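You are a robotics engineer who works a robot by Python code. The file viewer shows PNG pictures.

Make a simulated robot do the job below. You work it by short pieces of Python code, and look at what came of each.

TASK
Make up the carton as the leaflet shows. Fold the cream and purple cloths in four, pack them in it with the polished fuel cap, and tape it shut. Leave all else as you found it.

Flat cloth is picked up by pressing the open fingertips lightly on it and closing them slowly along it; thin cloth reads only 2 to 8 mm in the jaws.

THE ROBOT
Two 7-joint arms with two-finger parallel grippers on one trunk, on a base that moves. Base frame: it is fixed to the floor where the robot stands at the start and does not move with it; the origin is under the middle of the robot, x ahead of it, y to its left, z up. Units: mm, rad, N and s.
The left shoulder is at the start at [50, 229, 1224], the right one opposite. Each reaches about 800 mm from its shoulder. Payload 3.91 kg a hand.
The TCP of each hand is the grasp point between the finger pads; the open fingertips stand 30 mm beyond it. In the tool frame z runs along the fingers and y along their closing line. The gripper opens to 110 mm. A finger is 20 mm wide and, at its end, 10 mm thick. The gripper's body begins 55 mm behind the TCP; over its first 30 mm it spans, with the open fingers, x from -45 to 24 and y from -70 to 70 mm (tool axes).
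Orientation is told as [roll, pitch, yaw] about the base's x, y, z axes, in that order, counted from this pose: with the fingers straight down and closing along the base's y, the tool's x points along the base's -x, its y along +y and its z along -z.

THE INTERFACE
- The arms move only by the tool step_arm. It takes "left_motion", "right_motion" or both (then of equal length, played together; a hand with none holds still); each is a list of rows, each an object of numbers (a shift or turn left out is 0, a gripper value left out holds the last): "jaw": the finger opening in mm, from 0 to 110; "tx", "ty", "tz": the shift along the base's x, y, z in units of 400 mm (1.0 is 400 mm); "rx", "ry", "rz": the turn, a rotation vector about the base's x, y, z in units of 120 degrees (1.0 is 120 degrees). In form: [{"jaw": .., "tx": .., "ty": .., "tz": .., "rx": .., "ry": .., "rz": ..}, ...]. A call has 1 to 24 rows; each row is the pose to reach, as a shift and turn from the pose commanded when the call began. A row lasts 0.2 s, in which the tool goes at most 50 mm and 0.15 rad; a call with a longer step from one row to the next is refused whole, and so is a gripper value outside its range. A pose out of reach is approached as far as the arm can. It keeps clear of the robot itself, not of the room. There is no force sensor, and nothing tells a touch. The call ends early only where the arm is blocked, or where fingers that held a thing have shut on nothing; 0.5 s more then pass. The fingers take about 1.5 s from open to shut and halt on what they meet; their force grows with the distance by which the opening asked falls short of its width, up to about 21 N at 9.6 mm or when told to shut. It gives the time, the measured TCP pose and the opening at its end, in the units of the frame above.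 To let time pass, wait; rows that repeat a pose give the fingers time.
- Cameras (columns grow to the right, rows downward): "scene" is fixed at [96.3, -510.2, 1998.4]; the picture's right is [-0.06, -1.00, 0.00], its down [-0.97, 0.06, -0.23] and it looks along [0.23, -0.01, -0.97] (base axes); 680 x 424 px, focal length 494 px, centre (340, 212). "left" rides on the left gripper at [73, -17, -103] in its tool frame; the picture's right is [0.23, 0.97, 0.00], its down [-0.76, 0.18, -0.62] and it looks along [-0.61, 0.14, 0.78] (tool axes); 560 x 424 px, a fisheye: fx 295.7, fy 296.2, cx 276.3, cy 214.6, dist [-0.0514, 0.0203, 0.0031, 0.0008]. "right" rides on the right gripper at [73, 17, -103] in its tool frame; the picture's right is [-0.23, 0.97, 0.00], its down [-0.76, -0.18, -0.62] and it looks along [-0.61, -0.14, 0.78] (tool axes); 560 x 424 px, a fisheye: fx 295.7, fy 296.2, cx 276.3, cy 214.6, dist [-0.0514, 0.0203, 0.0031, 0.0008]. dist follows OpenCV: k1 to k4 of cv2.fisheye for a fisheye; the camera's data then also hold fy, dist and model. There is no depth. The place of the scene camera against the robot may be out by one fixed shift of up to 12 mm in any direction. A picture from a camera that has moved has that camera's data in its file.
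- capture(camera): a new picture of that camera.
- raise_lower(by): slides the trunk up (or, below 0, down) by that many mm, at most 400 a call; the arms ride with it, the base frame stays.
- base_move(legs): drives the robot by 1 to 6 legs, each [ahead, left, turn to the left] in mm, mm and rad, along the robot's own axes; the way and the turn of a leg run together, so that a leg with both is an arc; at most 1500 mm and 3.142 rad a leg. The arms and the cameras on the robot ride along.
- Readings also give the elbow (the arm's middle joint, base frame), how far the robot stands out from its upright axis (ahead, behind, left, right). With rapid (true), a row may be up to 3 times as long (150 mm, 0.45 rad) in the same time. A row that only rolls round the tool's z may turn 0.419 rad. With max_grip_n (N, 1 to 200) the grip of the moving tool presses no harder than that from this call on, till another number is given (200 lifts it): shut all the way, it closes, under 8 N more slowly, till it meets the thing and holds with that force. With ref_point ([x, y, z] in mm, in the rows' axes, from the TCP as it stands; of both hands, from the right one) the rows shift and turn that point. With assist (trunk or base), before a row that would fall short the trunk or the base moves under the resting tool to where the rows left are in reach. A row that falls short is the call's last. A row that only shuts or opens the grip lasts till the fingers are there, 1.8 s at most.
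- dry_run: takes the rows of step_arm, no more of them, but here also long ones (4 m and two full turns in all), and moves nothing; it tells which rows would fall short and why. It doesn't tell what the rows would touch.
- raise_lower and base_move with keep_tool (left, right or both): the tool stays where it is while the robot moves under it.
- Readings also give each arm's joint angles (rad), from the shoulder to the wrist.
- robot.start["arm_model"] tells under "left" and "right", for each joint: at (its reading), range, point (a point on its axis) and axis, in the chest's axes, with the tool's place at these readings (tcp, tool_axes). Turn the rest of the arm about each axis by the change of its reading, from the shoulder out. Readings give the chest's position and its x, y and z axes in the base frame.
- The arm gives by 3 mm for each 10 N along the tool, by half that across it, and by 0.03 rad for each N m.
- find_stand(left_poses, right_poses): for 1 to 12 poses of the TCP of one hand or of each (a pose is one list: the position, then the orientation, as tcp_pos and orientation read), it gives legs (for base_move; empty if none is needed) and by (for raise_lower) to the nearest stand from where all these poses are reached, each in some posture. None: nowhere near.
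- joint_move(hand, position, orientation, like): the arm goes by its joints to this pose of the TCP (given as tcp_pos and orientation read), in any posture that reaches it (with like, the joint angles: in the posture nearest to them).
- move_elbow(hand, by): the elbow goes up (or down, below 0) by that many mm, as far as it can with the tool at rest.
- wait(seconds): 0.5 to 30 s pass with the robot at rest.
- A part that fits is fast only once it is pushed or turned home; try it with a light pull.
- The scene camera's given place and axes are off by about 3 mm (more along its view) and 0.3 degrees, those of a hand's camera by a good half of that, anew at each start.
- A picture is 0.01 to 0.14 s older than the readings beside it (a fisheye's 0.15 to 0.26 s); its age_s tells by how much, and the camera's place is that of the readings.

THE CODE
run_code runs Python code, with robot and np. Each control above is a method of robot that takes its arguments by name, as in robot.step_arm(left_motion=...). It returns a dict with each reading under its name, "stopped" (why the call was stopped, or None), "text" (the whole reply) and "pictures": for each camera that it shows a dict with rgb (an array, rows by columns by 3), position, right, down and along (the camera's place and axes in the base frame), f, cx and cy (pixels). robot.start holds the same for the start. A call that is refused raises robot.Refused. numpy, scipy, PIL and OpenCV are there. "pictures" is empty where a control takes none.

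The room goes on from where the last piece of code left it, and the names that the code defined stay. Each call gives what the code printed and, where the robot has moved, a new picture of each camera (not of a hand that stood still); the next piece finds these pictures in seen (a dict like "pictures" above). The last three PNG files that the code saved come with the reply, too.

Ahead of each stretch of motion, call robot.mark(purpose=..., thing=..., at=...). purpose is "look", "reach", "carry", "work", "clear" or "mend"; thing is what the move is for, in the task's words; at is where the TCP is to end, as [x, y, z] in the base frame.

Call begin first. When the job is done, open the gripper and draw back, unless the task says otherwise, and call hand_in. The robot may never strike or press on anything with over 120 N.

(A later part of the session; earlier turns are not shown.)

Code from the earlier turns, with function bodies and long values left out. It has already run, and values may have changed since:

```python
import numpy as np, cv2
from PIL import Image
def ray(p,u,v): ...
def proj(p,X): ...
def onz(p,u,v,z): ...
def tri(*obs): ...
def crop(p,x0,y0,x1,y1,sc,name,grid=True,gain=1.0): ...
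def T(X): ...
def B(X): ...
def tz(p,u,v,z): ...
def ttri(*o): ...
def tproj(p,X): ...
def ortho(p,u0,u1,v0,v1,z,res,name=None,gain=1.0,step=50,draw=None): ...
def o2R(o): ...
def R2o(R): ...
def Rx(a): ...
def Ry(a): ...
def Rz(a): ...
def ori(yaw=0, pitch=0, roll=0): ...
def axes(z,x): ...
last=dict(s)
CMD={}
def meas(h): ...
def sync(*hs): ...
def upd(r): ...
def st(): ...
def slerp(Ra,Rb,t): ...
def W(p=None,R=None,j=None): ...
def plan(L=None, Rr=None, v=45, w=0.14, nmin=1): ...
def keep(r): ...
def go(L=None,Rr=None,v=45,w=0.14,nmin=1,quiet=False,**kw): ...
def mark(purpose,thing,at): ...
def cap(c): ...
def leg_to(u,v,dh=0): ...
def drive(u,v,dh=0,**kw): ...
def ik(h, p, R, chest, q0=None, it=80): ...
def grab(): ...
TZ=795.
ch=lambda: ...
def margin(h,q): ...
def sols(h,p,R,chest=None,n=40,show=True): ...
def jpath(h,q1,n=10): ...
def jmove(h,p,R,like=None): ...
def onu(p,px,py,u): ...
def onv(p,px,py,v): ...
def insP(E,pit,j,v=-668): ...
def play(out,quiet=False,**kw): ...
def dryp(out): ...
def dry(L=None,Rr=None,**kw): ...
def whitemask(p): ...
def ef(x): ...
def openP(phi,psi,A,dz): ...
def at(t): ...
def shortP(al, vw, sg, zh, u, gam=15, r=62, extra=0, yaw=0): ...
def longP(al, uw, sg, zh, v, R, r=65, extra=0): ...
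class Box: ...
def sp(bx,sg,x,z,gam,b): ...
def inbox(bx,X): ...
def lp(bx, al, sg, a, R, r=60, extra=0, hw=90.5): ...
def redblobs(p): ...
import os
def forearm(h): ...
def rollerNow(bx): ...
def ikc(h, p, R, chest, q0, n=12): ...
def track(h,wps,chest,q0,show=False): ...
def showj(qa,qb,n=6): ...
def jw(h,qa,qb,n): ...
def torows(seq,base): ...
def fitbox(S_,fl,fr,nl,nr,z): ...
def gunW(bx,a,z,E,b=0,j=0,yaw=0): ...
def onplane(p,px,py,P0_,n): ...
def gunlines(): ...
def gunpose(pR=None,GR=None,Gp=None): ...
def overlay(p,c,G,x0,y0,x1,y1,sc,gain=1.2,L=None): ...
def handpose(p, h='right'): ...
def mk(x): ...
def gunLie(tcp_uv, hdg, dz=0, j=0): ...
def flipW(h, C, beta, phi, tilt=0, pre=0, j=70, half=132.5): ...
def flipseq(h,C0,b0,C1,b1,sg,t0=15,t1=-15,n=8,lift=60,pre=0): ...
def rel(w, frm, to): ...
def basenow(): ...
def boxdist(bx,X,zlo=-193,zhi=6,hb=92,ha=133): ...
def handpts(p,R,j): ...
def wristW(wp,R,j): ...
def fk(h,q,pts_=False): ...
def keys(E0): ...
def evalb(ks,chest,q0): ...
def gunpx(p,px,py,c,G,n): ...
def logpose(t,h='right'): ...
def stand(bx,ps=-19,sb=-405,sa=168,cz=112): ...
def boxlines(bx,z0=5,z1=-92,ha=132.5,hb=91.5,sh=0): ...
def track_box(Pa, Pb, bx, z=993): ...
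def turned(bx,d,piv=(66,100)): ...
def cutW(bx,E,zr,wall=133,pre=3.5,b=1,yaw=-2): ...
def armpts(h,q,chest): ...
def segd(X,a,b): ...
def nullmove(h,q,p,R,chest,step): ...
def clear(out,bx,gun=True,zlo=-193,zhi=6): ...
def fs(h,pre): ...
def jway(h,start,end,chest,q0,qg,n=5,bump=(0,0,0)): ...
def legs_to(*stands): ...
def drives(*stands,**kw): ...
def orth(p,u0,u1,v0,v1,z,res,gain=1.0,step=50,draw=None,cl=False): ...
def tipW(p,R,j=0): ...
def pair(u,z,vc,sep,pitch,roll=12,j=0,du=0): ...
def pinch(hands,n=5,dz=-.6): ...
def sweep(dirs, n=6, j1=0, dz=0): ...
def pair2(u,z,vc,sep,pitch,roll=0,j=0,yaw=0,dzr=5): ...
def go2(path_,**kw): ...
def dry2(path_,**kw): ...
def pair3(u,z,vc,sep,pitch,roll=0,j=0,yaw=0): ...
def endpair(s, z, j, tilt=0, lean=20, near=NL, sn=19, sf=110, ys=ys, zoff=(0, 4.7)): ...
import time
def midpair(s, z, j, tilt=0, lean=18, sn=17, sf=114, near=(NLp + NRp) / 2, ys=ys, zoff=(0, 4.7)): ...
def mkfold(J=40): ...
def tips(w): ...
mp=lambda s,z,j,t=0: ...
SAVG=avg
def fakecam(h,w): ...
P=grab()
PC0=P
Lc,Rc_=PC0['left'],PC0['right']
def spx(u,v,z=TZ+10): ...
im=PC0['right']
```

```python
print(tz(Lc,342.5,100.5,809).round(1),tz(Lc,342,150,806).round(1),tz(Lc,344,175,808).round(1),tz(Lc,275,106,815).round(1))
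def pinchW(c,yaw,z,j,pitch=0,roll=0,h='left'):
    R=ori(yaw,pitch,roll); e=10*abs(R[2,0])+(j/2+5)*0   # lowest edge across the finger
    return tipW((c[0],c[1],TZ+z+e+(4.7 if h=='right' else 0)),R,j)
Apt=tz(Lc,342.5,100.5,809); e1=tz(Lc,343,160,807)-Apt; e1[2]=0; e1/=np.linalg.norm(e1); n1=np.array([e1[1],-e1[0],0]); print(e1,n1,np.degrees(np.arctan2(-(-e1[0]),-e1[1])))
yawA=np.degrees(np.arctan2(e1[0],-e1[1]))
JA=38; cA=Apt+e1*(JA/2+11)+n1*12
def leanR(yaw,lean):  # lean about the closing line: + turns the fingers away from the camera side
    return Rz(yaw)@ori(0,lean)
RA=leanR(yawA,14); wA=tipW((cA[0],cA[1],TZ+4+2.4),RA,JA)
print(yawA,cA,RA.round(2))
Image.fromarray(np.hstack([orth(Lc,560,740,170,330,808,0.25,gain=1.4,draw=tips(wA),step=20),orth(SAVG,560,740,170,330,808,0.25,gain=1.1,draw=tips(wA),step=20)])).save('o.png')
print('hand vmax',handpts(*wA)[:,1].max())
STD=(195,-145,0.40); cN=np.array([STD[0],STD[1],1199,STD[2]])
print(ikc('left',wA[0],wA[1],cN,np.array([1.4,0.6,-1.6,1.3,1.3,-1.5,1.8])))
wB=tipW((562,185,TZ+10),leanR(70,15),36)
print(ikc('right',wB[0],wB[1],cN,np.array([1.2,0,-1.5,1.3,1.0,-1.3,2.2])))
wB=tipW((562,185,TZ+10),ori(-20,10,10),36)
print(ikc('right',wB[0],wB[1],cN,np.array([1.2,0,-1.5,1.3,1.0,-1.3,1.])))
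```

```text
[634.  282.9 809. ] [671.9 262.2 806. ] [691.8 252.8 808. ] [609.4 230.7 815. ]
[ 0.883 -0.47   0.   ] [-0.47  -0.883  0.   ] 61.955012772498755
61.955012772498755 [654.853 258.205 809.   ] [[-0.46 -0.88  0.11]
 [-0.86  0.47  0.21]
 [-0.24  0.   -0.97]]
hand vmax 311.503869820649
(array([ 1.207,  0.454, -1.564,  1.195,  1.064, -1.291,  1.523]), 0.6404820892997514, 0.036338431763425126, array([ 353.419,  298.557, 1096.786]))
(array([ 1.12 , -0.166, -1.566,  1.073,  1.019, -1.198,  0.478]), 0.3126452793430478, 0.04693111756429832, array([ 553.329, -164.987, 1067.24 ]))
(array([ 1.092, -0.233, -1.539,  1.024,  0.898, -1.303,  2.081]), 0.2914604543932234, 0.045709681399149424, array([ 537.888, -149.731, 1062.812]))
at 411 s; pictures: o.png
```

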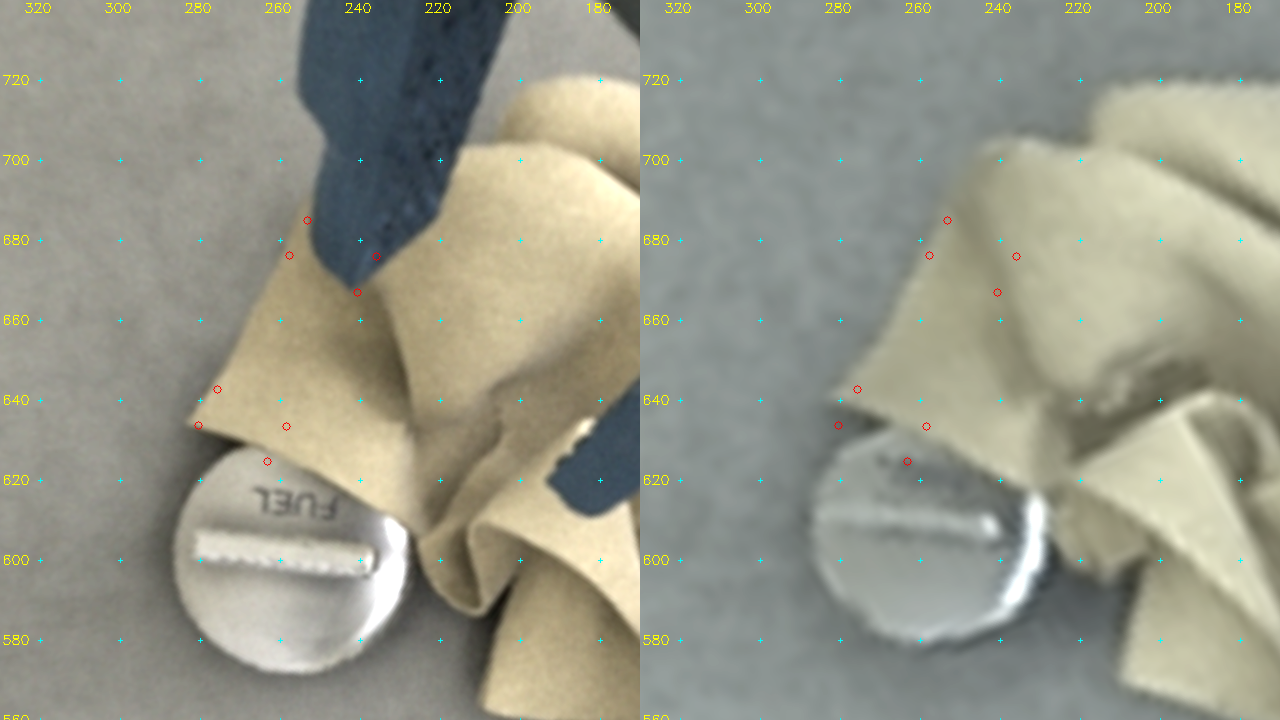

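```python
KNOB=np.array([368,335,1010.])
JA=36; cA=Apt+e1*(JA/2+10+7)+n1*8
RA=leanR(yawA,9); wA=tipW((cA[0],cA[1],TZ+3+1.6),RA,JA)
Image.fromarray(orth(Lc,560,740,170,330,809,0.25,gain=1.4,draw=tips(wA),step=20)).save('o.png')
for STD in[(175,-160,0.38),(185,-170,0.42),(195,-180,0.45),(200,-170,0.5)]:
    cN=np.array([STD[0],STD[1],1199,STD[2]])
    q,e,a,el=ikc('left',wA[0],wA[1],cN,np.array([1.4,0.6,-1.6,1.3,1.3,-1.5,0.]))
    wB=tipW((562,185,TZ+10),ori(-20,5,20),36)
    q2,e2,a2,el2=ikc('right',wB[0],wB[1],cN,np.array([1.2,0,-1.5,1.3,1.0,-1.3,1.]))
    print(STD,q.round(2),round(e,1),el.round(),np.linalg.norm(el-KNOB).round(),'|',q2.round(2),round(e2,1))
for y in(-45,0,30,62):
    w_=tipW((640,230,TZ+60),leanR(y,9),36); q=ikc('left',w_[0],w_[1],np.r_[ch(),basenow()[2]],np.array(last['left_joint angles']) if y==-45 else q)[0]; print(y,q.round(2))
```

```text
(175, -160, 0.38) [ 1.18  0.38 -1.44  0.94  1.13 -1.3   1.3 ] 0.2 [ 355.  263. 1090.] 108.0 | [ 1.07 -0.18 -1.48  1.01  0.96 -1.11  1.96] 0.5
(185, -170, 0.42) [ 1.18  0.35 -1.44  0.91  1.13 -1.3   1.27] 0.2 [ 354.  253. 1089.] 115.0 | [ 1.06 -0.16 -1.47  1.03  0.93 -1.12  2.01] 0.4
(195, -180, 0.45) [ 1.19  0.34 -1.44  0.91  1.13 -1.29  1.24] 0.1 [ 353.  246. 1089.] 120.0 | [ 1.05 -0.16 -1.46  1.04  0.91 -1.13  2.04] 0.5
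(200, -170, 0.5) [ 1.19  0.26 -1.45  0.88  1.12 -1.3   1.24] 0.2 [ 353.  245. 1088.] 120.0 | [ 1.   -0.06 -1.4   1.18  0.83 -1.19  2.09] 0.3
-45 [ 1.18  0.96 -1.41  1.49  1.43 -1.26 -0.45]
0 [ 1.15  0.96 -1.38  1.58  1.26 -1.28  0.45]
30 [ 1.15  0.92 -1.38  1.59  1.18 -1.35  1.03]
62 [ 1.19  0.87 -1.42  1.55  1.17 -1.43  1.6 ]
at 411 s; pictures: o.png
```

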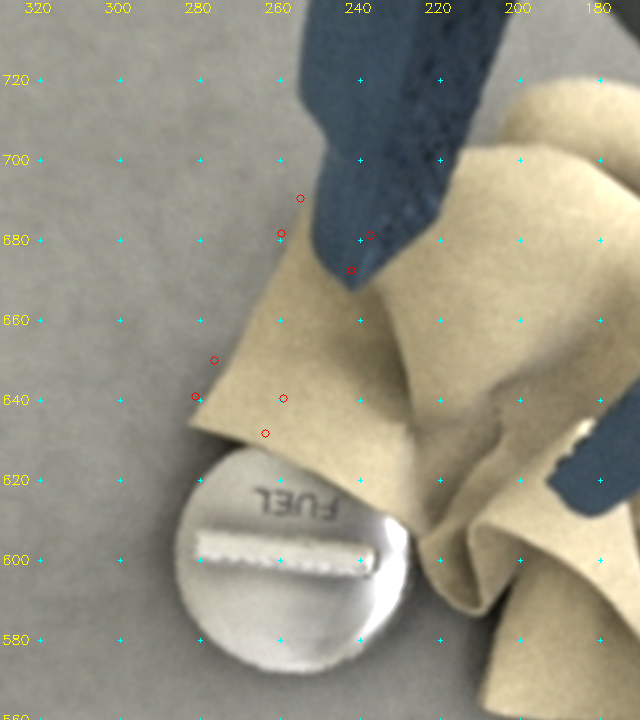

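```python
STD=(200,-175,0.48); now=basenow()
wl=W(wA[0]+[0,-4,65],RA,JA); wr=tipW((525,25,TZ+95),ori(15,5,15),36)
mark('reach','cream cloth',wl[0])
out=plan([rel(wl,STD,now)],[rel(wr,STD,now)]); print(len(out['left']),[int(np.linalg.norm(handpts(*a)[:,None]-handpts(*b)[None],axis=-1).min()) for a,b in zip(out['left'],out['right'])])
t=dryp(out)
if 'every row' in t:
    if play(out): drive(*STD)
```

```text
12 [67, 72, 80, 89, 84, 78, 76, 77, 81, 87, 97, 94]
every row is in reach
left p [749.9 103.6 894.4] err [-0.  -0.1  0.2] rerr [-0.  0. -0.] z [ 0.11  0.11 -0.99] x [-0.7  -0.69 -0.16] w 36.4 q [ 1.28  0.38 -1.43  1.07  1.17 -1.43  1.31] elb [ 460.  212. 1116.]
right p [550.4 -78.8 919.1] err [0.2 0.4 0.2] rerr [0.2 0.  0.2] z [ 0.16  0.22 -0.96] x [-0.99  0.06 -0.15] w 36.1 q [ 1.1   0.34 -1.43  1.98  0.95 -1.53  1.79] elb [ 556. -417. 1064.]
base [ 185. -167.] 0.179 chest [ 188. -167. 1198.] out [640.0, 300.0, 390.0, 370.0] t 413.9 stopped None
left p [660.5 248.8 894.3] err [0. 0. 0.] rerr [0. 0. 0.] z [ 0.07  0.14 -0.99] x [-0.47 -0.87 -0.16] w 36.4 q [ 1.28  0.38 -1.43  1.07  1.17 -1.43  1.31] elb [ 351.  268. 1116.]
right p [523.2  16.1 919.2] err [0. 0. 0.] rerr [0. 0. 0.] z [ 0.09  0.26 -0.96] x [-0.96 -0.23 -0.15] w 36.1 q [ 1.1   0.33 -1.43  1.98  0.95 -1.53  1.79] elb [ 629. -305. 1064.]
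base [ 198. -174.] 0.473 chest [ 203. -174. 1198.] out [640.0, 300.0, 390.0, 370.0] t 415.5 stopped None
at 416 s; pictures: scene, right, left
```

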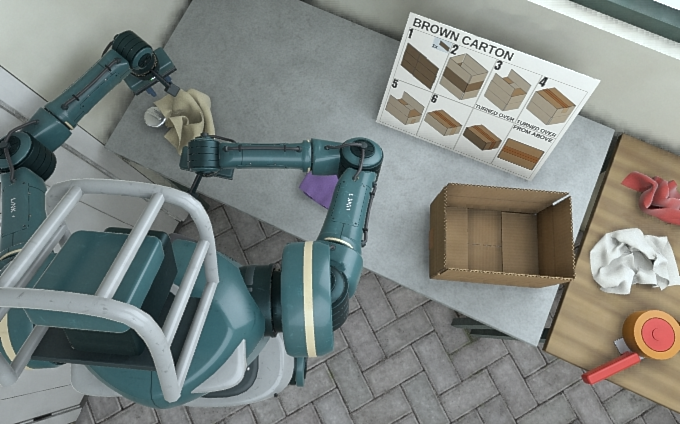

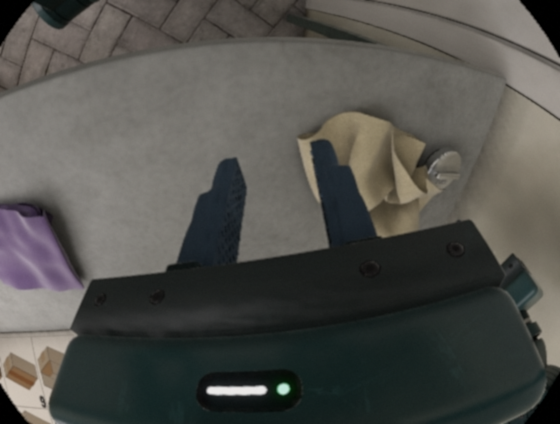

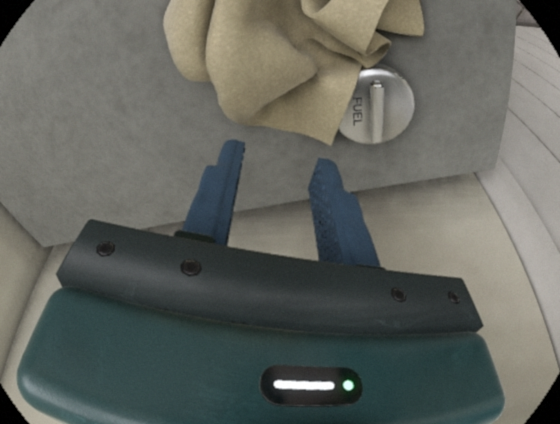

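```python
P=grab(); PC1=P; L1=P['left']
crop(L1,200,0,440,170,6,'a.png',gain=1.4)
print('A',ttri((Lc,342.5,100.5),(L1,332,145)),'rib',ttri((Lc,322,69),(L1,377,141)),ttri((Lc,274,91),(L1,377,83)))
Image.fromarray(np.hstack([orth(L1,560,740,170,330,z,0.25,gain=1.4,draw=tips(wA),step=20) for z in(800,812)])).save('o.png')
```

```text
A (array([632.327, 279.86 , 817.575]), array([0.2, 0.2])) rib (array([601.959, 275.107, 827.475]), array([0.5, 0.5])) (array([598.468, 234.73 , 826.19 ]), array([0.1, 0.1]))
at 416 s; pictures: a.png, o.png
```

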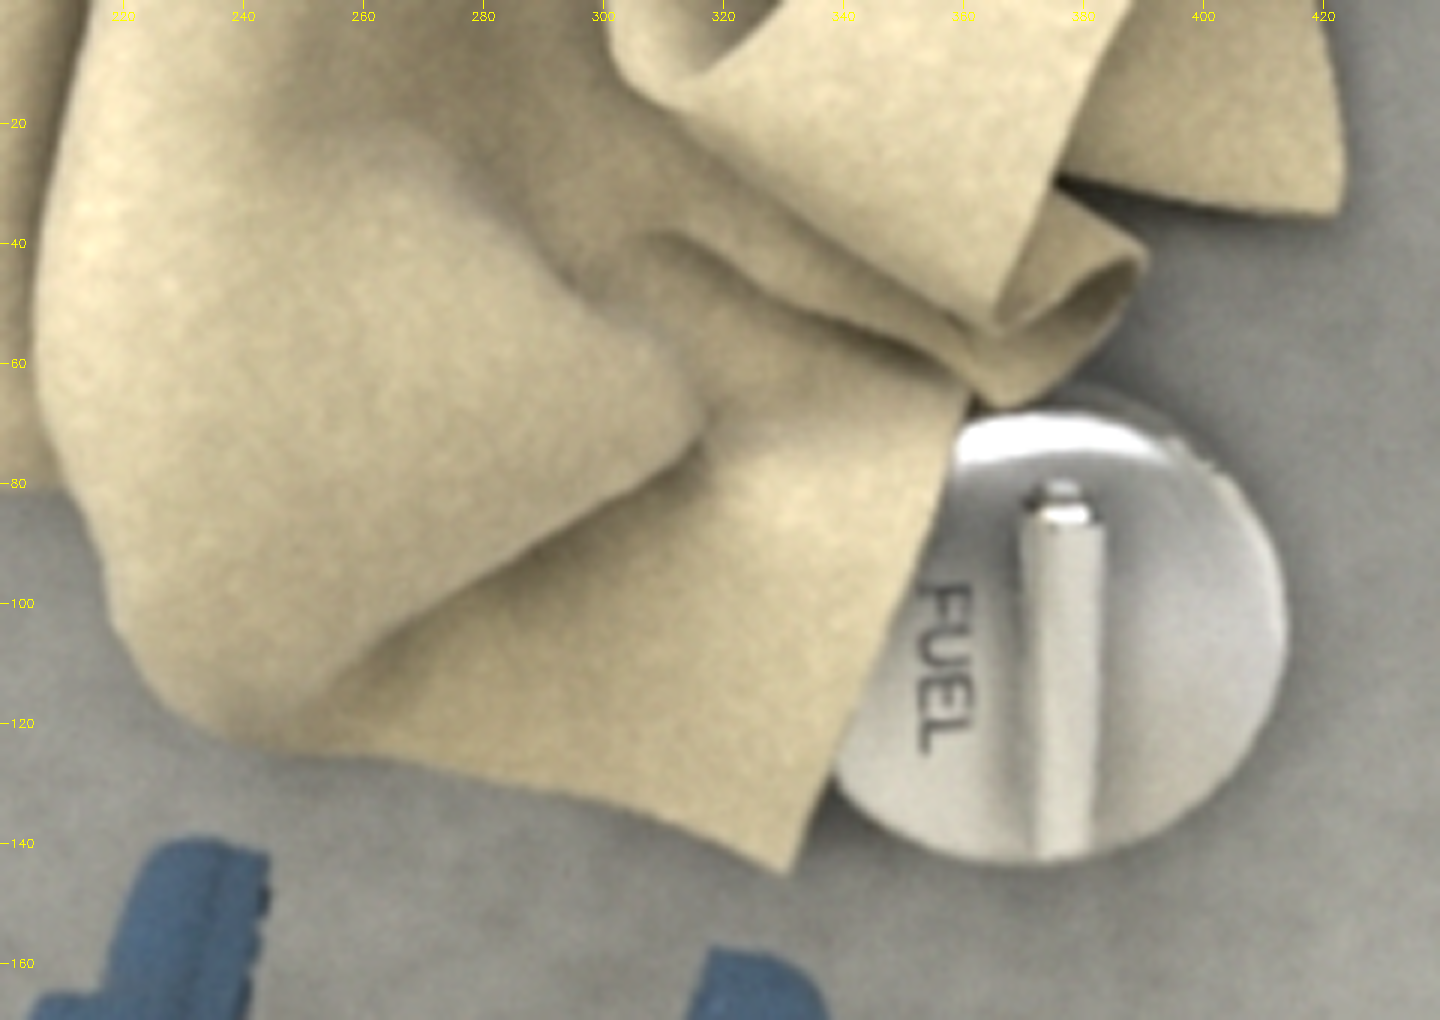

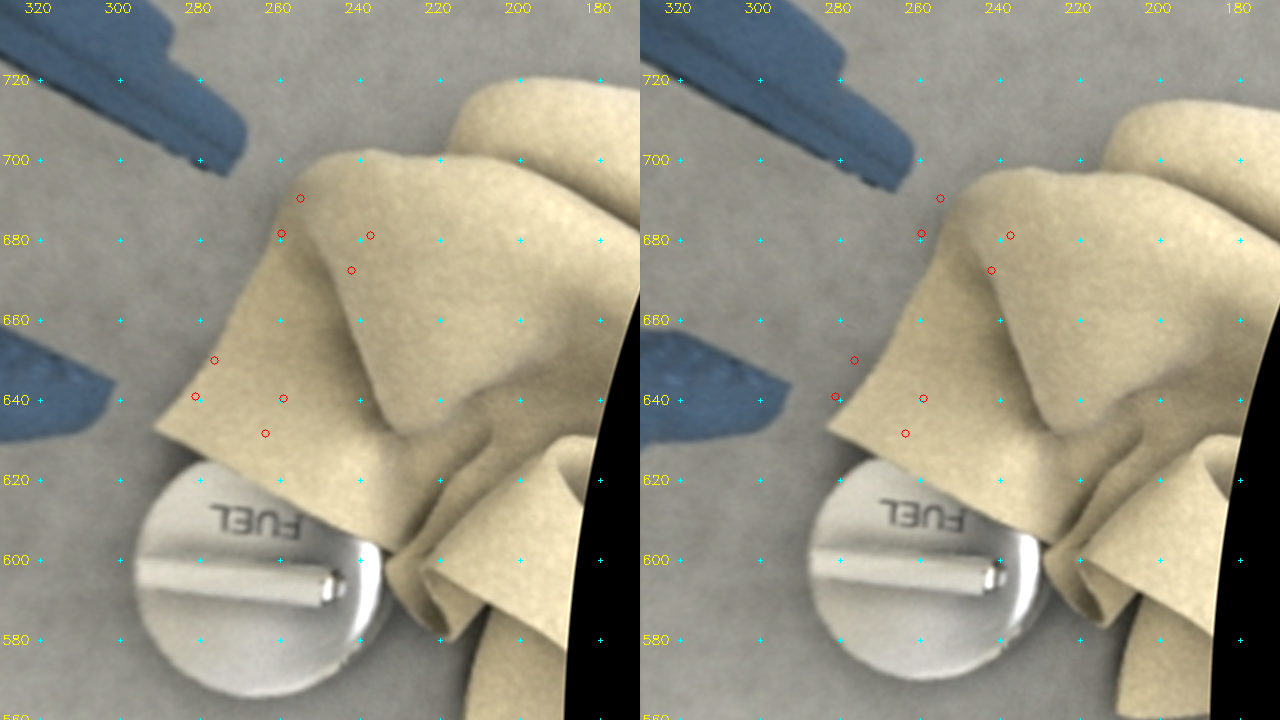

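```python
JA=35; cA2=cA-e1*2-n1*0.5
wA=tipW((cA2[0],cA2[1],TZ+3+1.6),RA,JA)
mark('reach','cream cloth',wA[0])
go([W(wA[0]+[0,0,28],RA,JA),W(wA[0]+[0,0,10],RA,JA),wA],v=35)
```

```text
left p [657.8 256.7 832.6] err [0.4 0.1 3.4] rerr [0.  0.1 0.2] z [ 0.07  0.14 -0.99] x [-0.46 -0.87 -0.16] w 33.6 q [ 1.18  0.33 -1.44  0.94  1.12 -1.31  1.26] elb [ 352.  253. 1088.]
right p [523.   15.7 919.3] err [-0.3 -0.4  0.1] rerr [ 0.  -0.1 -0. ] z [ 0.09  0.26 -0.96] x [-0.96 -0.23 -0.15] w 36.1 q [ 1.1   0.34 -1.43  1.98  0.95 -1.53  1.79] elb [ 629. -305. 1064.]
base [ 198. -174.] 0.473 chest [ 202. -175. 1198.] out [640.0, 300.0, 380.0, 370.0] t 416.8 stopped None
at 417 s; pictures: scene, left
```

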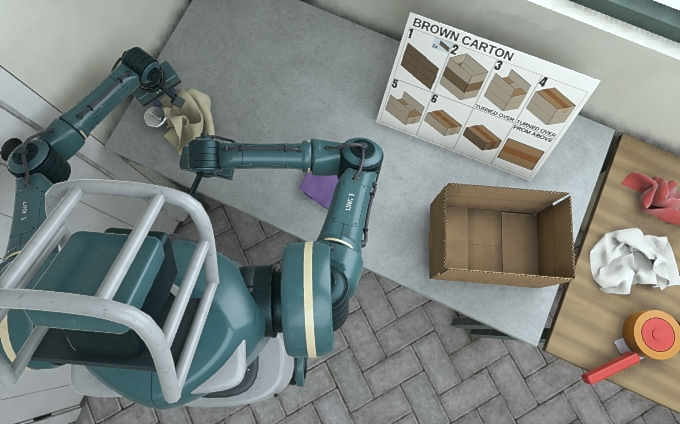

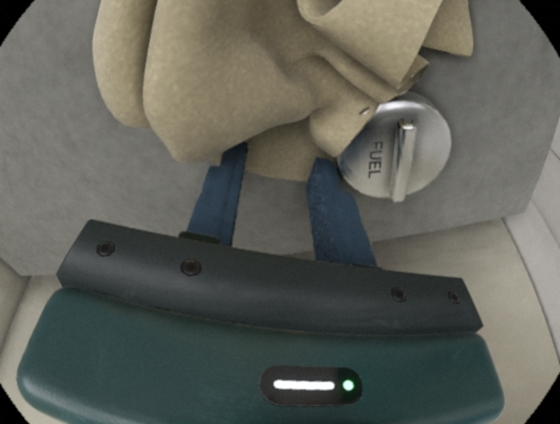

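```python
P=grab(); crop(P['left'],160,50,470,230,5,'a.png',gain=1.6)
```

```text
at 417 s; pictures: a.png
```

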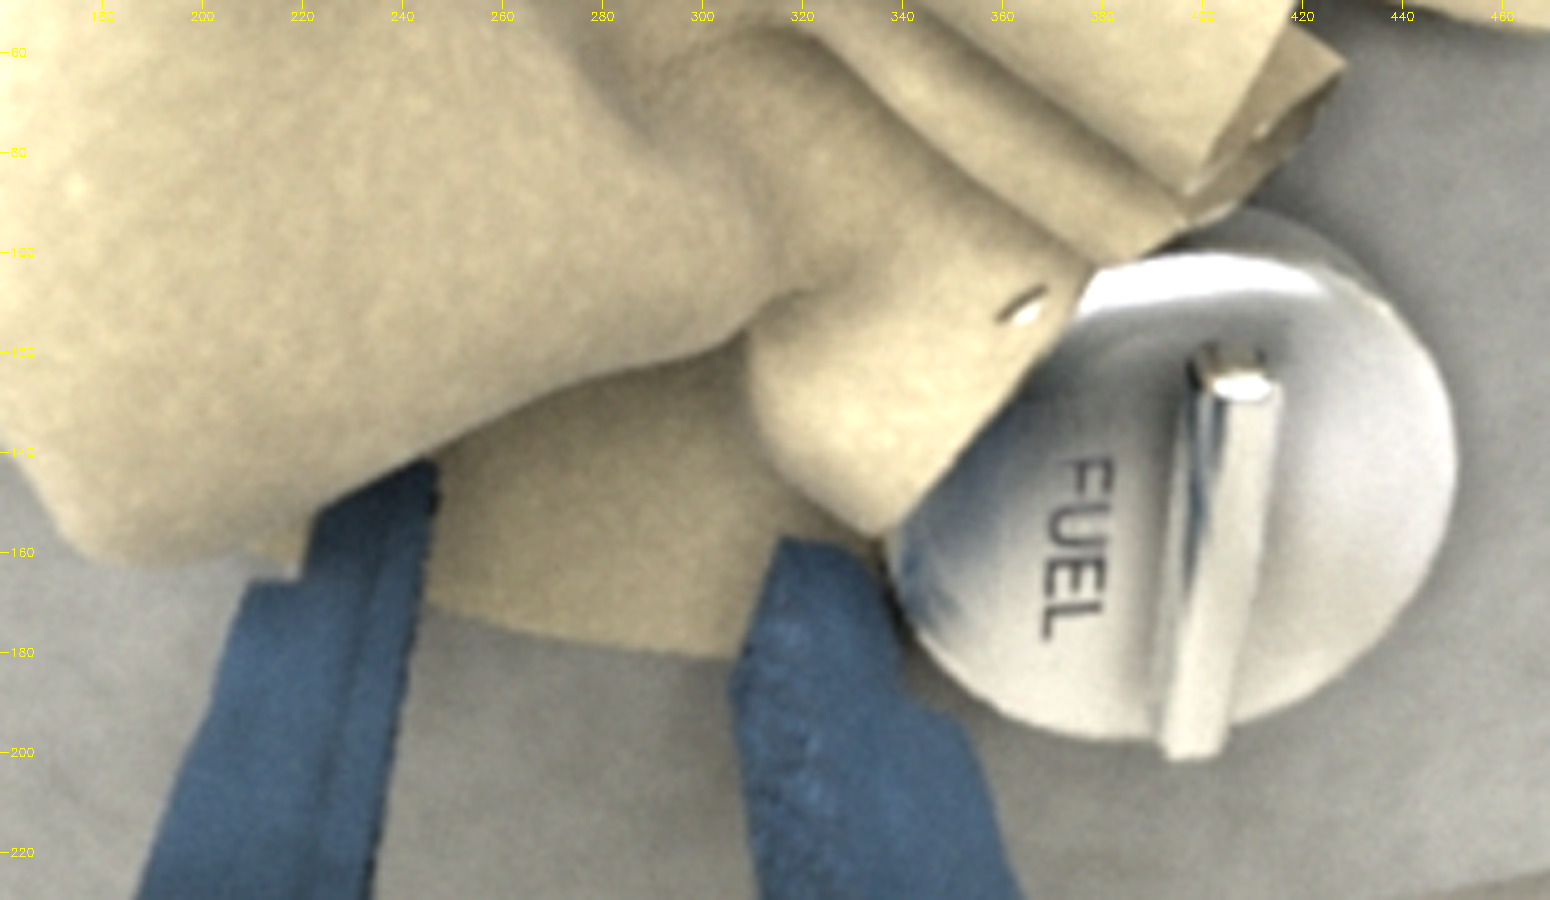

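```python
mark('work','cream cloth',wA[0])
p,R=CMD['left']
play({'left':[(p+[0,0,0.15*(i+1)],R,j) for i,j in enumerate((28,21,14,0))]})
```

```text
left p [657.9 256.1 832.9] err [ 0.5 -0.6  3.1] rerr [ 0.3 -0.2  0.1] z [ 0.08  0.14 -0.99] x [-0.46 -0.87 -0.16] w 5.3 q [ 1.18  0.33 -1.44  0.95  1.11 -1.31  1.27] elb [ 352.  253. 1087.]
right p [523.   15.7 919.4] err [-0.3 -0.4  0.2] rerr [ 0.  -0.1 -0. ] z [ 0.09  0.26 -0.96] x [-0.96 -0.23 -0.15] w 36.1 q [ 1.1   0.34 -1.43  1.98  0.95 -1.53  1.79] elb [ 629. -305. 1064.]
base [ 198. -174.] 0.473 chest [ 202. -175. 1198.] out [640.0, 300.0, 380.0, 370.0] t 423.2 stopped None
at 423 s; pictures: scene, left
```

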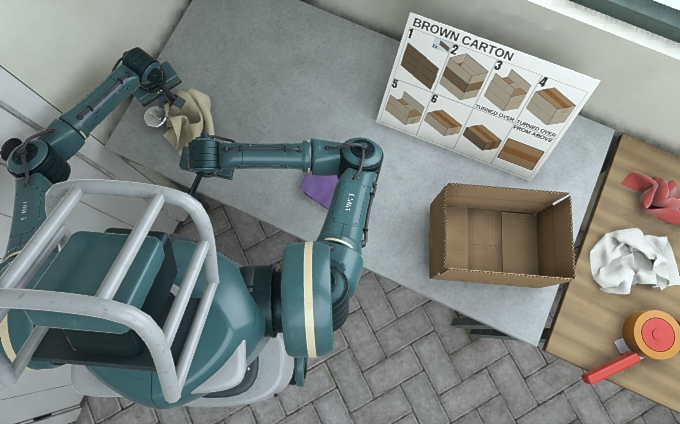

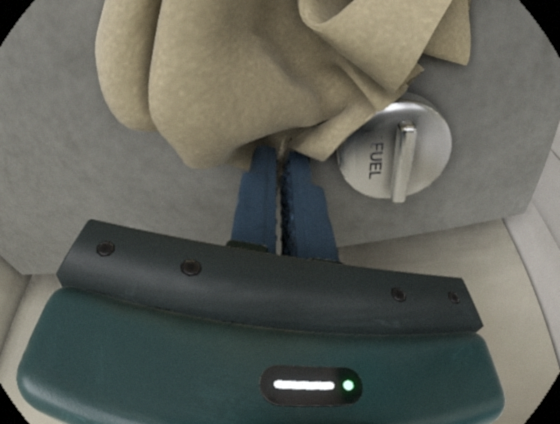

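```python
w1=tipW((668,259,TZ+45),RA,0); w2=tipW((715,240,TZ+100),Ry(-8)@Rz(8)@RA,0); w3=tipW((765,215,TZ+120),Ry(-20)@Rz(16)@RA,0)
cN=np.r_[ch(),basenow()[2]]; track('left',[w1,w2,w3],cN,np.array(last['left_joint angles']),True)
mark('work','cream cloth',w3[0])
t=dry([w1,w2,w3])
if 'every row' in t: go([w1,w2,w3],v=28)
```

```text
[ 1.24  0.34 -1.42  0.98  1.14 -1.38  1.27] 0.63 0.0 elb [ 356.  257. 1105.]
    [ 1.32  0.28 -1.39  0.96  1.13 -1.37  1.44] 0.64 0.1 elb [ 375.  245. 1127.]
    [ 1.32  0.21 -1.34  0.94  1.02 -1.23  1.66] 0.61 0.1 elb [ 387.  229. 1126.]
every row is in reach
left p [753.7 210.2 942.7] err [-0.3 -0.2  0.2] rerr [-0.1 -0.1  0. ] z [ 0.37  0.15 -0.92] x [-0.14 -0.97 -0.22] w 2.8 q [ 1.32  0.21 -1.34  0.94  1.02 -1.23  1.66] elb [ 386.  229. 1125.]
right p [523.2  16.1 919.2] err [0. 0. 0.] rerr [0. 0. 0.] z [ 0.09  0.26 -0.96] x [-0.96 -0.23 -0.15] w 36.1 q [ 1.1   0.33 -1.43  1.98  0.95 -1.53  1.79] elb [ 629. -305. 1064.]
base [ 198. -174.] 0.473 chest [ 203. -174. 1198.] out [700.0, 300.0, 340.0, 370.0] t 425.1 stopped None
at 425 s; pictures: scene, left
```

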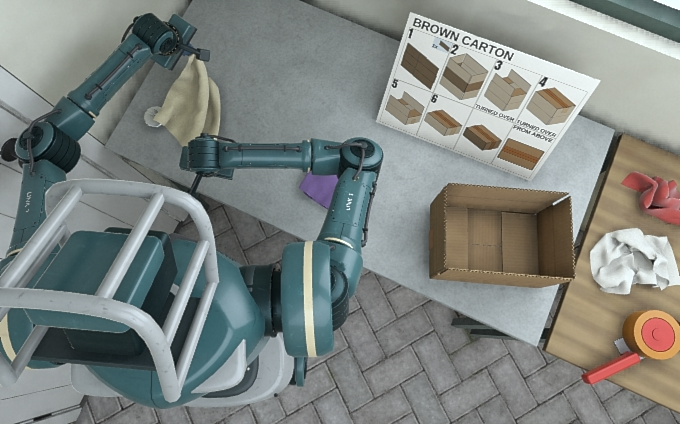

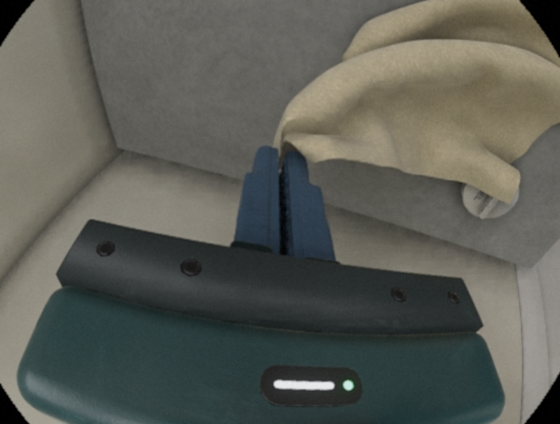

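```python
P=grab(); P['right']=cap('right'); PC2=P
crop(P['right'],270,80,500,260,6,'a.png',gain=1.5); crop(P['left'],260,0,560,240,4,'b.png',gain=1.5)
ortho(P['scene'],500,820,20,330,TZ+15,0.4,'o.png',gain=1.1)
```

```text
at 425 s; pictures: a.png, b.png, o.png
```

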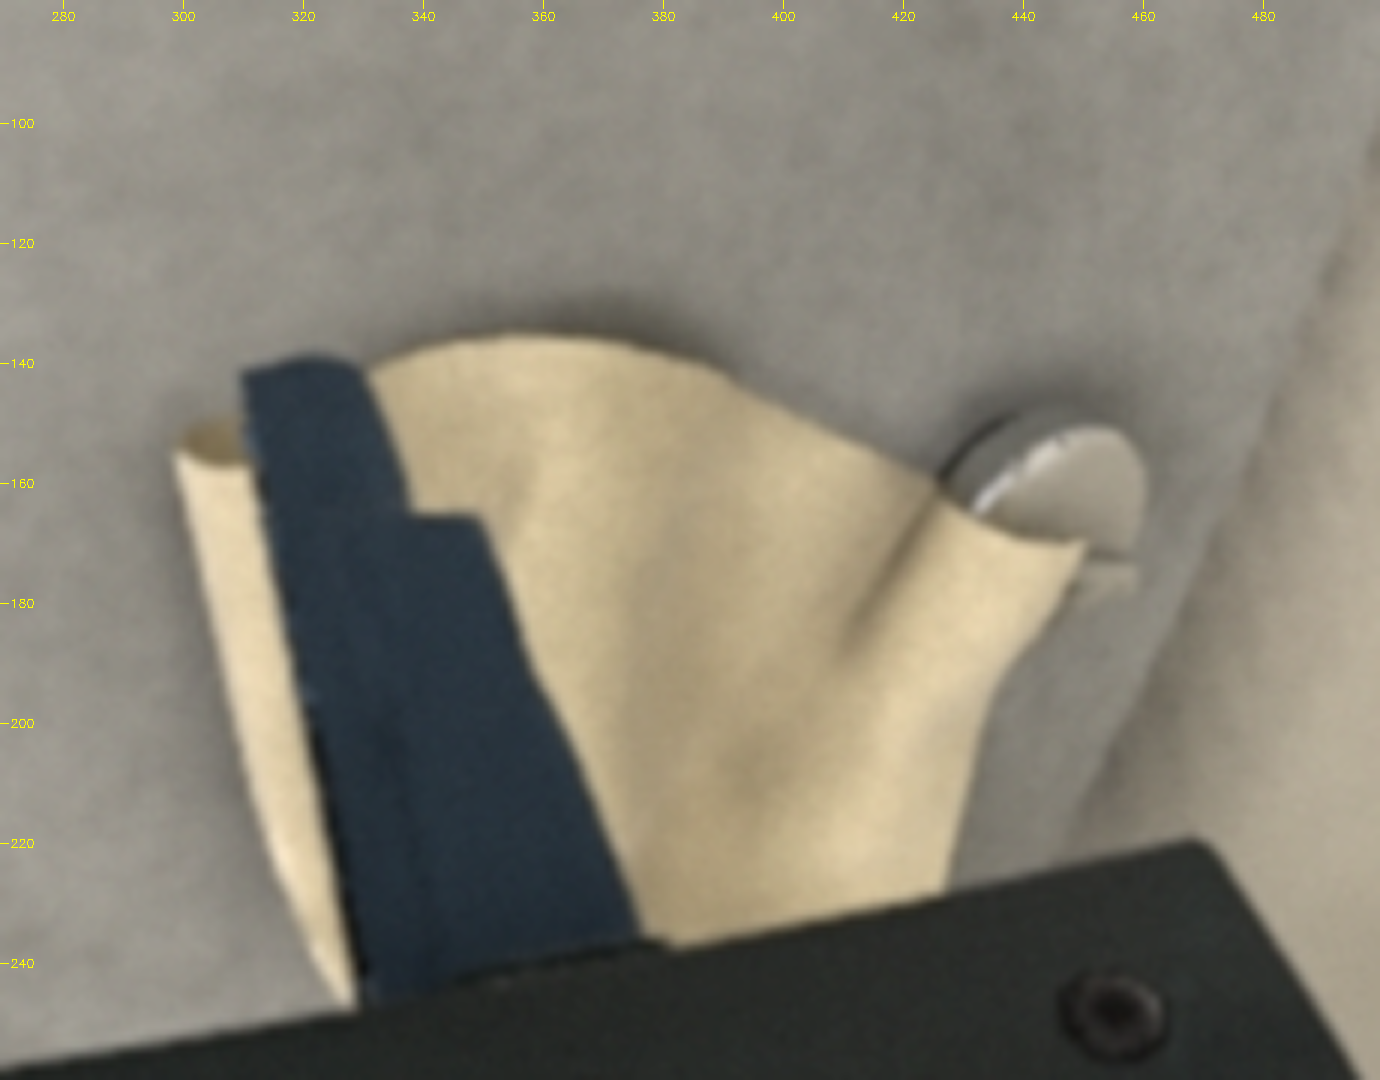

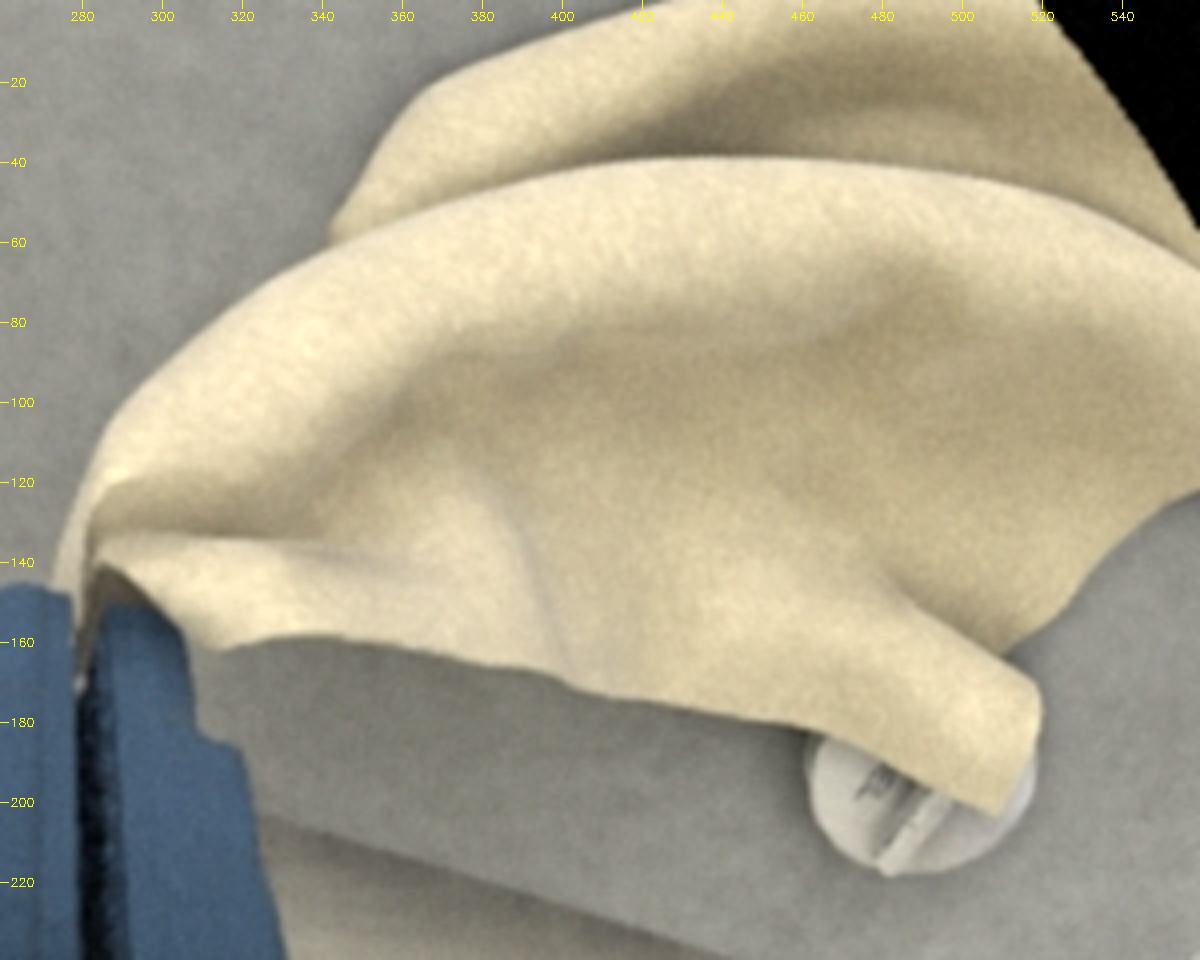

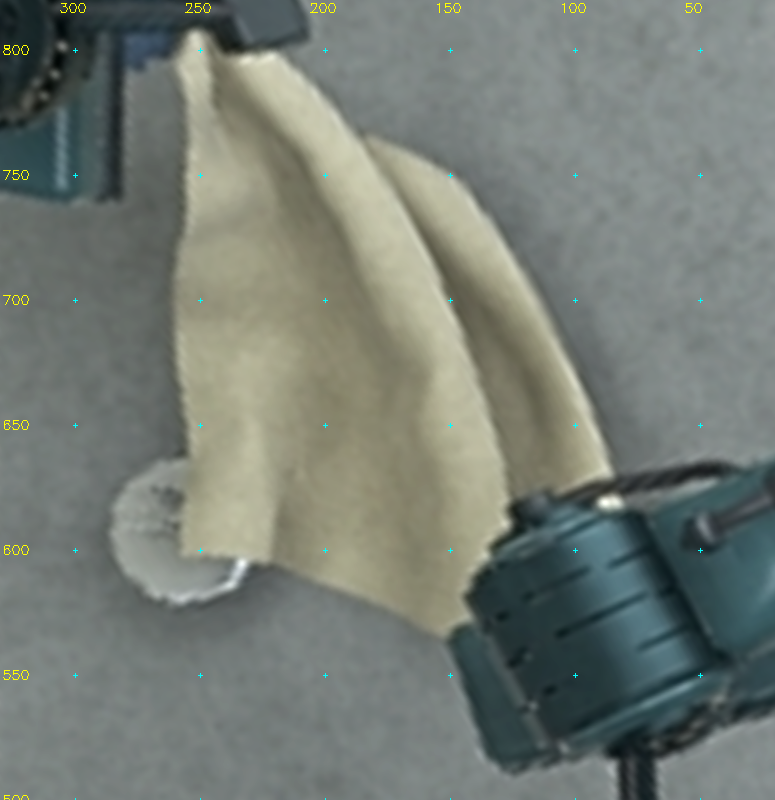

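```python
STH=(120,-190,0.25); now=basenow()
RLh=Rz(5)@ori(90,40); wl=tipW((610,40,TZ+385),RLh,0)
RRh=Rz(58)@ori(0,72); wr=tipW((520,-115,TZ+150),RRh,36)
cN=np.array([STH[0],STH[1],1199,STH[2]])
qLn=ikc('left',wl[0],wl[1],cN,np.array(last['left_joint angles'])); qRn=ikc('right',wr[0],wr[1],cN,np.array([0.5,0.6,-1.0,2.1,0.3,-0.8,0.8])); print(qLn,qRn,sep='\n')
wl_=rel(wl,STH,now); wr_=rel(wr,STH,now); print(wl_[0],wr_[0])
pl=[tipW((750,200,TZ+190),slerp(CMD['left'][1],wl_[1],.33),0),tipW((690,175,TZ+290),slerp(CMD['left'][1],wl_[1],.66),0),wl_]
pr=[W(CMD['right'][0]+(wr_[0]-CMD['right'][0])*t+[0,0,20*np.sin(np.pi*t)],slerp(CMD['right'][1],wr_[1],t),36) for t in(.33,.66,1)]
chest=np.r_[ch(),now[2]]
track('left',pl,chest,np.array(last['left_joint angles']),True); track('right',pr,chest,np.array(last['right_joint angles']),True)
out=plan(pl,pr,v=35); print(len(out['left']),[int(handpts(*b)[:,2].min()) for b in out['right']]); dryp(out)
p=fakecam('right',wr); print(T(p['position']).round(),tproj(p,np.array([[610,40,TZ+z] for z in(40,100,150,200,300)])).round())
```

```text
(array([ 1.758,  0.632, -1.299,  1.899,  1.216, -1.562,  2.642]), 0.4508825791436474, 0.09944094809969586, array([ 318.374,  269.932, 1252.819]))
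(array([ 0.289,  0.806, -0.975,  2.313, -0.028, -0.61 ,  0.745]), 0.6990290166113817, 0.14935283692875675, array([ 350.567, -586.577,  984.996]))
[ 606.953  152.447 1202.981] [562.43  -39.673 954.271]
    [ 1.37  0.34 -1.3   1.24  1.   -1.32  1.96] 0.69 0.1 elb [ 366.  261. 1144.]
    [ 1.51  0.51 -1.27  1.65  1.06 -1.48  2.32] 0.53 0.2 elb [ 331.  299. 1187.]
    [ 1.74  0.64 -1.27  1.91  1.21 -1.58  2.64] 0.36 0.5 elb [ 294.  319. 1248.]
    [ 1.16  0.49 -1.54  2.23  0.63 -1.41  1.68] 0.29 0.4 elb [ 641. -350. 1085.]
    [ 1.05  0.69 -1.6   2.37  0.18 -1.18  1.46] 0.15 0.2 elb [ 628. -418. 1071.]
    [ 0.82  0.91 -1.57  2.32 -0.37 -0.7   1.36] 0.19 0.3 elb [ 592. -494. 1058.]
12 [888, 895, 902, 910, 913, 918, 923, 928, 918, 907, 898, 890]
every row is in reach
[ 427. -233.  917.] [[271.  41.]
 [283.  90.]
 [293. 134.]
 [302. 176.]
 [317. 253.]]
at 425 s; pictures: scene
```

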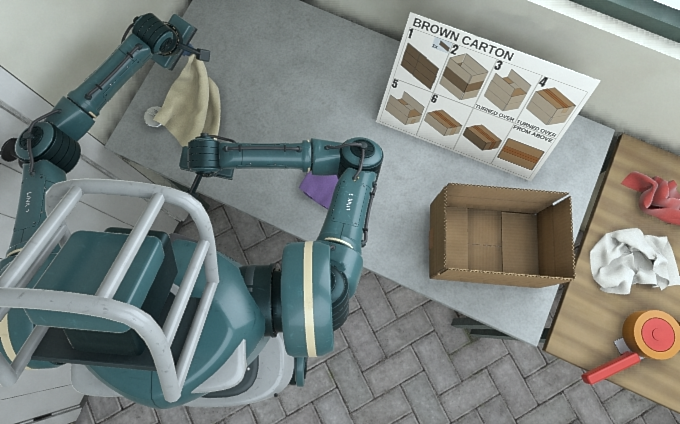

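```python
wl=tipW((660,-10,TZ+380),RLh,0); wl_=rel(wl,STH,now)
pl=[tipW((755,195,TZ+190),slerp(CMD['left'][1],wl_[1],.33),0),tipW((715,155,TZ+290),slerp(CMD['left'][1],wl_[1],.66),0),wl_]
track('left',pl,chest,np.array(last['left_joint angles']),True)
mark('work','cream cloth',wl[0])
t=dry(pl)
if 'every row' in t:
    ok=go(pl,v=32)
```

```text
[ 1.38  0.31 -1.3   1.22  0.99 -1.32  1.96] 0.69 0.1 elb [ 371.  256. 1145.]
    [ 1.52  0.41 -1.28  1.55  1.04 -1.48  2.32] 0.53 0.1 elb [ 355.  279. 1189.]
    [ 1.7   0.41 -1.27  1.7   1.11 -1.58  2.63] 0.37 0.4 elb [ 351.  279. 1242.]
every row is in reach
left p [ 666.4  114.3 1198.4] err [-0.3 -0.5  0.4] rerr [-0.   0.1  0.3] z [ 0.61  0.2  -0.77] x [ 0.31 -0.95  0.  ] w 2.8 q [ 1.59  0.36 -1.13  1.7   1.   -1.69  2.57] elb [ 361.  271. 1214.]
right p [523.2  16.  919. ] err [-0.  -0.1 -0.2] rerr [0. 0. 0.] z [ 0.09  0.26 -0.96] x [-0.96 -0.23 -0.15] w 36.1 q [ 1.1   0.34 -1.43  1.97  0.95 -1.52  1.79] elb [ 628. -307. 1066.]
base [ 198. -174.] 0.473 chest [ 203. -174. 1200.] out [570.0, 300.0, 390.0, 370.0] t 428.0 stopped None
at 428 s; pictures: scene, left
```

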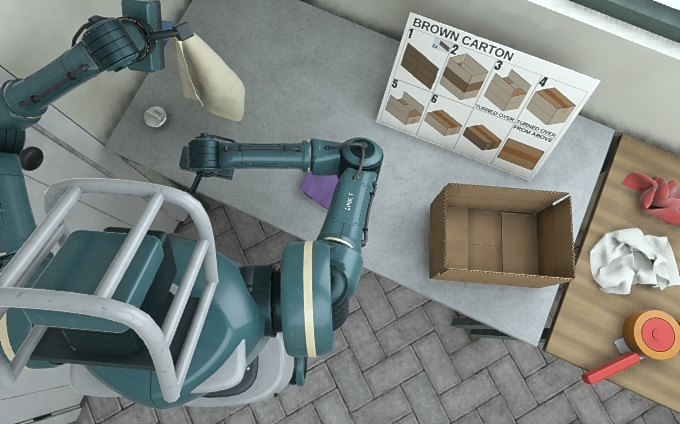

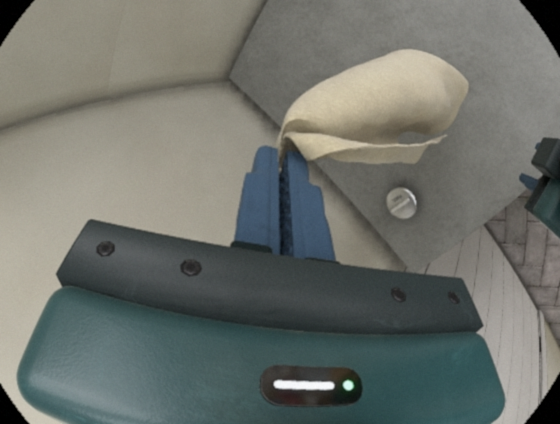

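```python
PC3=grab(); pose3=meas('left')
drive(*STH)
```

```text
left p [ 642.3  -11.  1198.4] err [0. 0. 0.] rerr [0. 0. 0.] z [ 0.64  0.06 -0.77] x [ 0.09 -1.    0.  ] w 2.8 q [ 1.59  0.37 -1.13  1.7   1.   -1.68  2.57] elb [ 380.  210. 1213.]
right p [480.6 -75.4 919.2] err [0. 0. 0.] rerr [0. 0. 0.] z [ 0.14  0.24 -0.96] x [-0.99 -0.01 -0.15] w 36.1 q [ 1.1   0.34 -1.43  1.97  0.95 -1.52  1.79] elb [ 512. -413. 1066.]
base [ 128. -187.] 0.255 chest [ 126. -190. 1200.] out [570.0, 300.0, 390.0, 370.0] t 432.9 stopped None
at 433 s; pictures: scene, right, left
```

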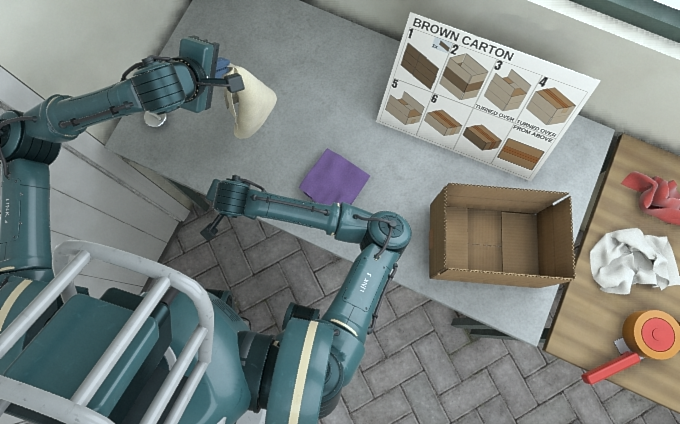

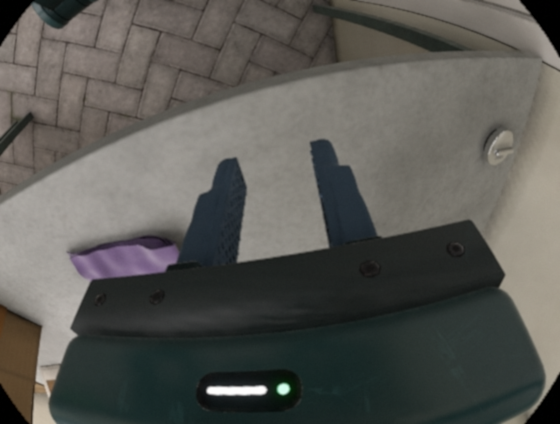

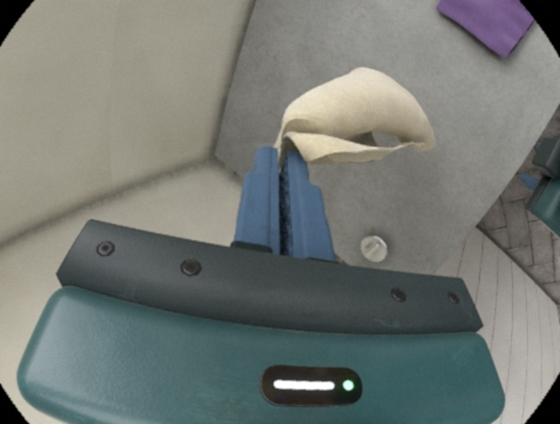

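```python
La=cap('left'); Sa=cap('scene'); time.sleep(0.4); Lb=cap('left')
crop(La,260,40,480,190,4,'a.png',gain=1.2); crop(Lb,260,40,480,190,4,'b.png',gain=1.2)
Image.fromarray(np.hstack([np.array(Image.open('a.png')),np.array(Image.open('b.png'))])).save('c.png'); os.remove('a.png'); os.remove('b.png')
crop(Sa,190,40,310,160,8,'s.png'); crop(PC3['scene'],150,10,270,130,8,'s0.png')
```

```text
at 438 s; pictures: c.png, s.png, s0.png
```

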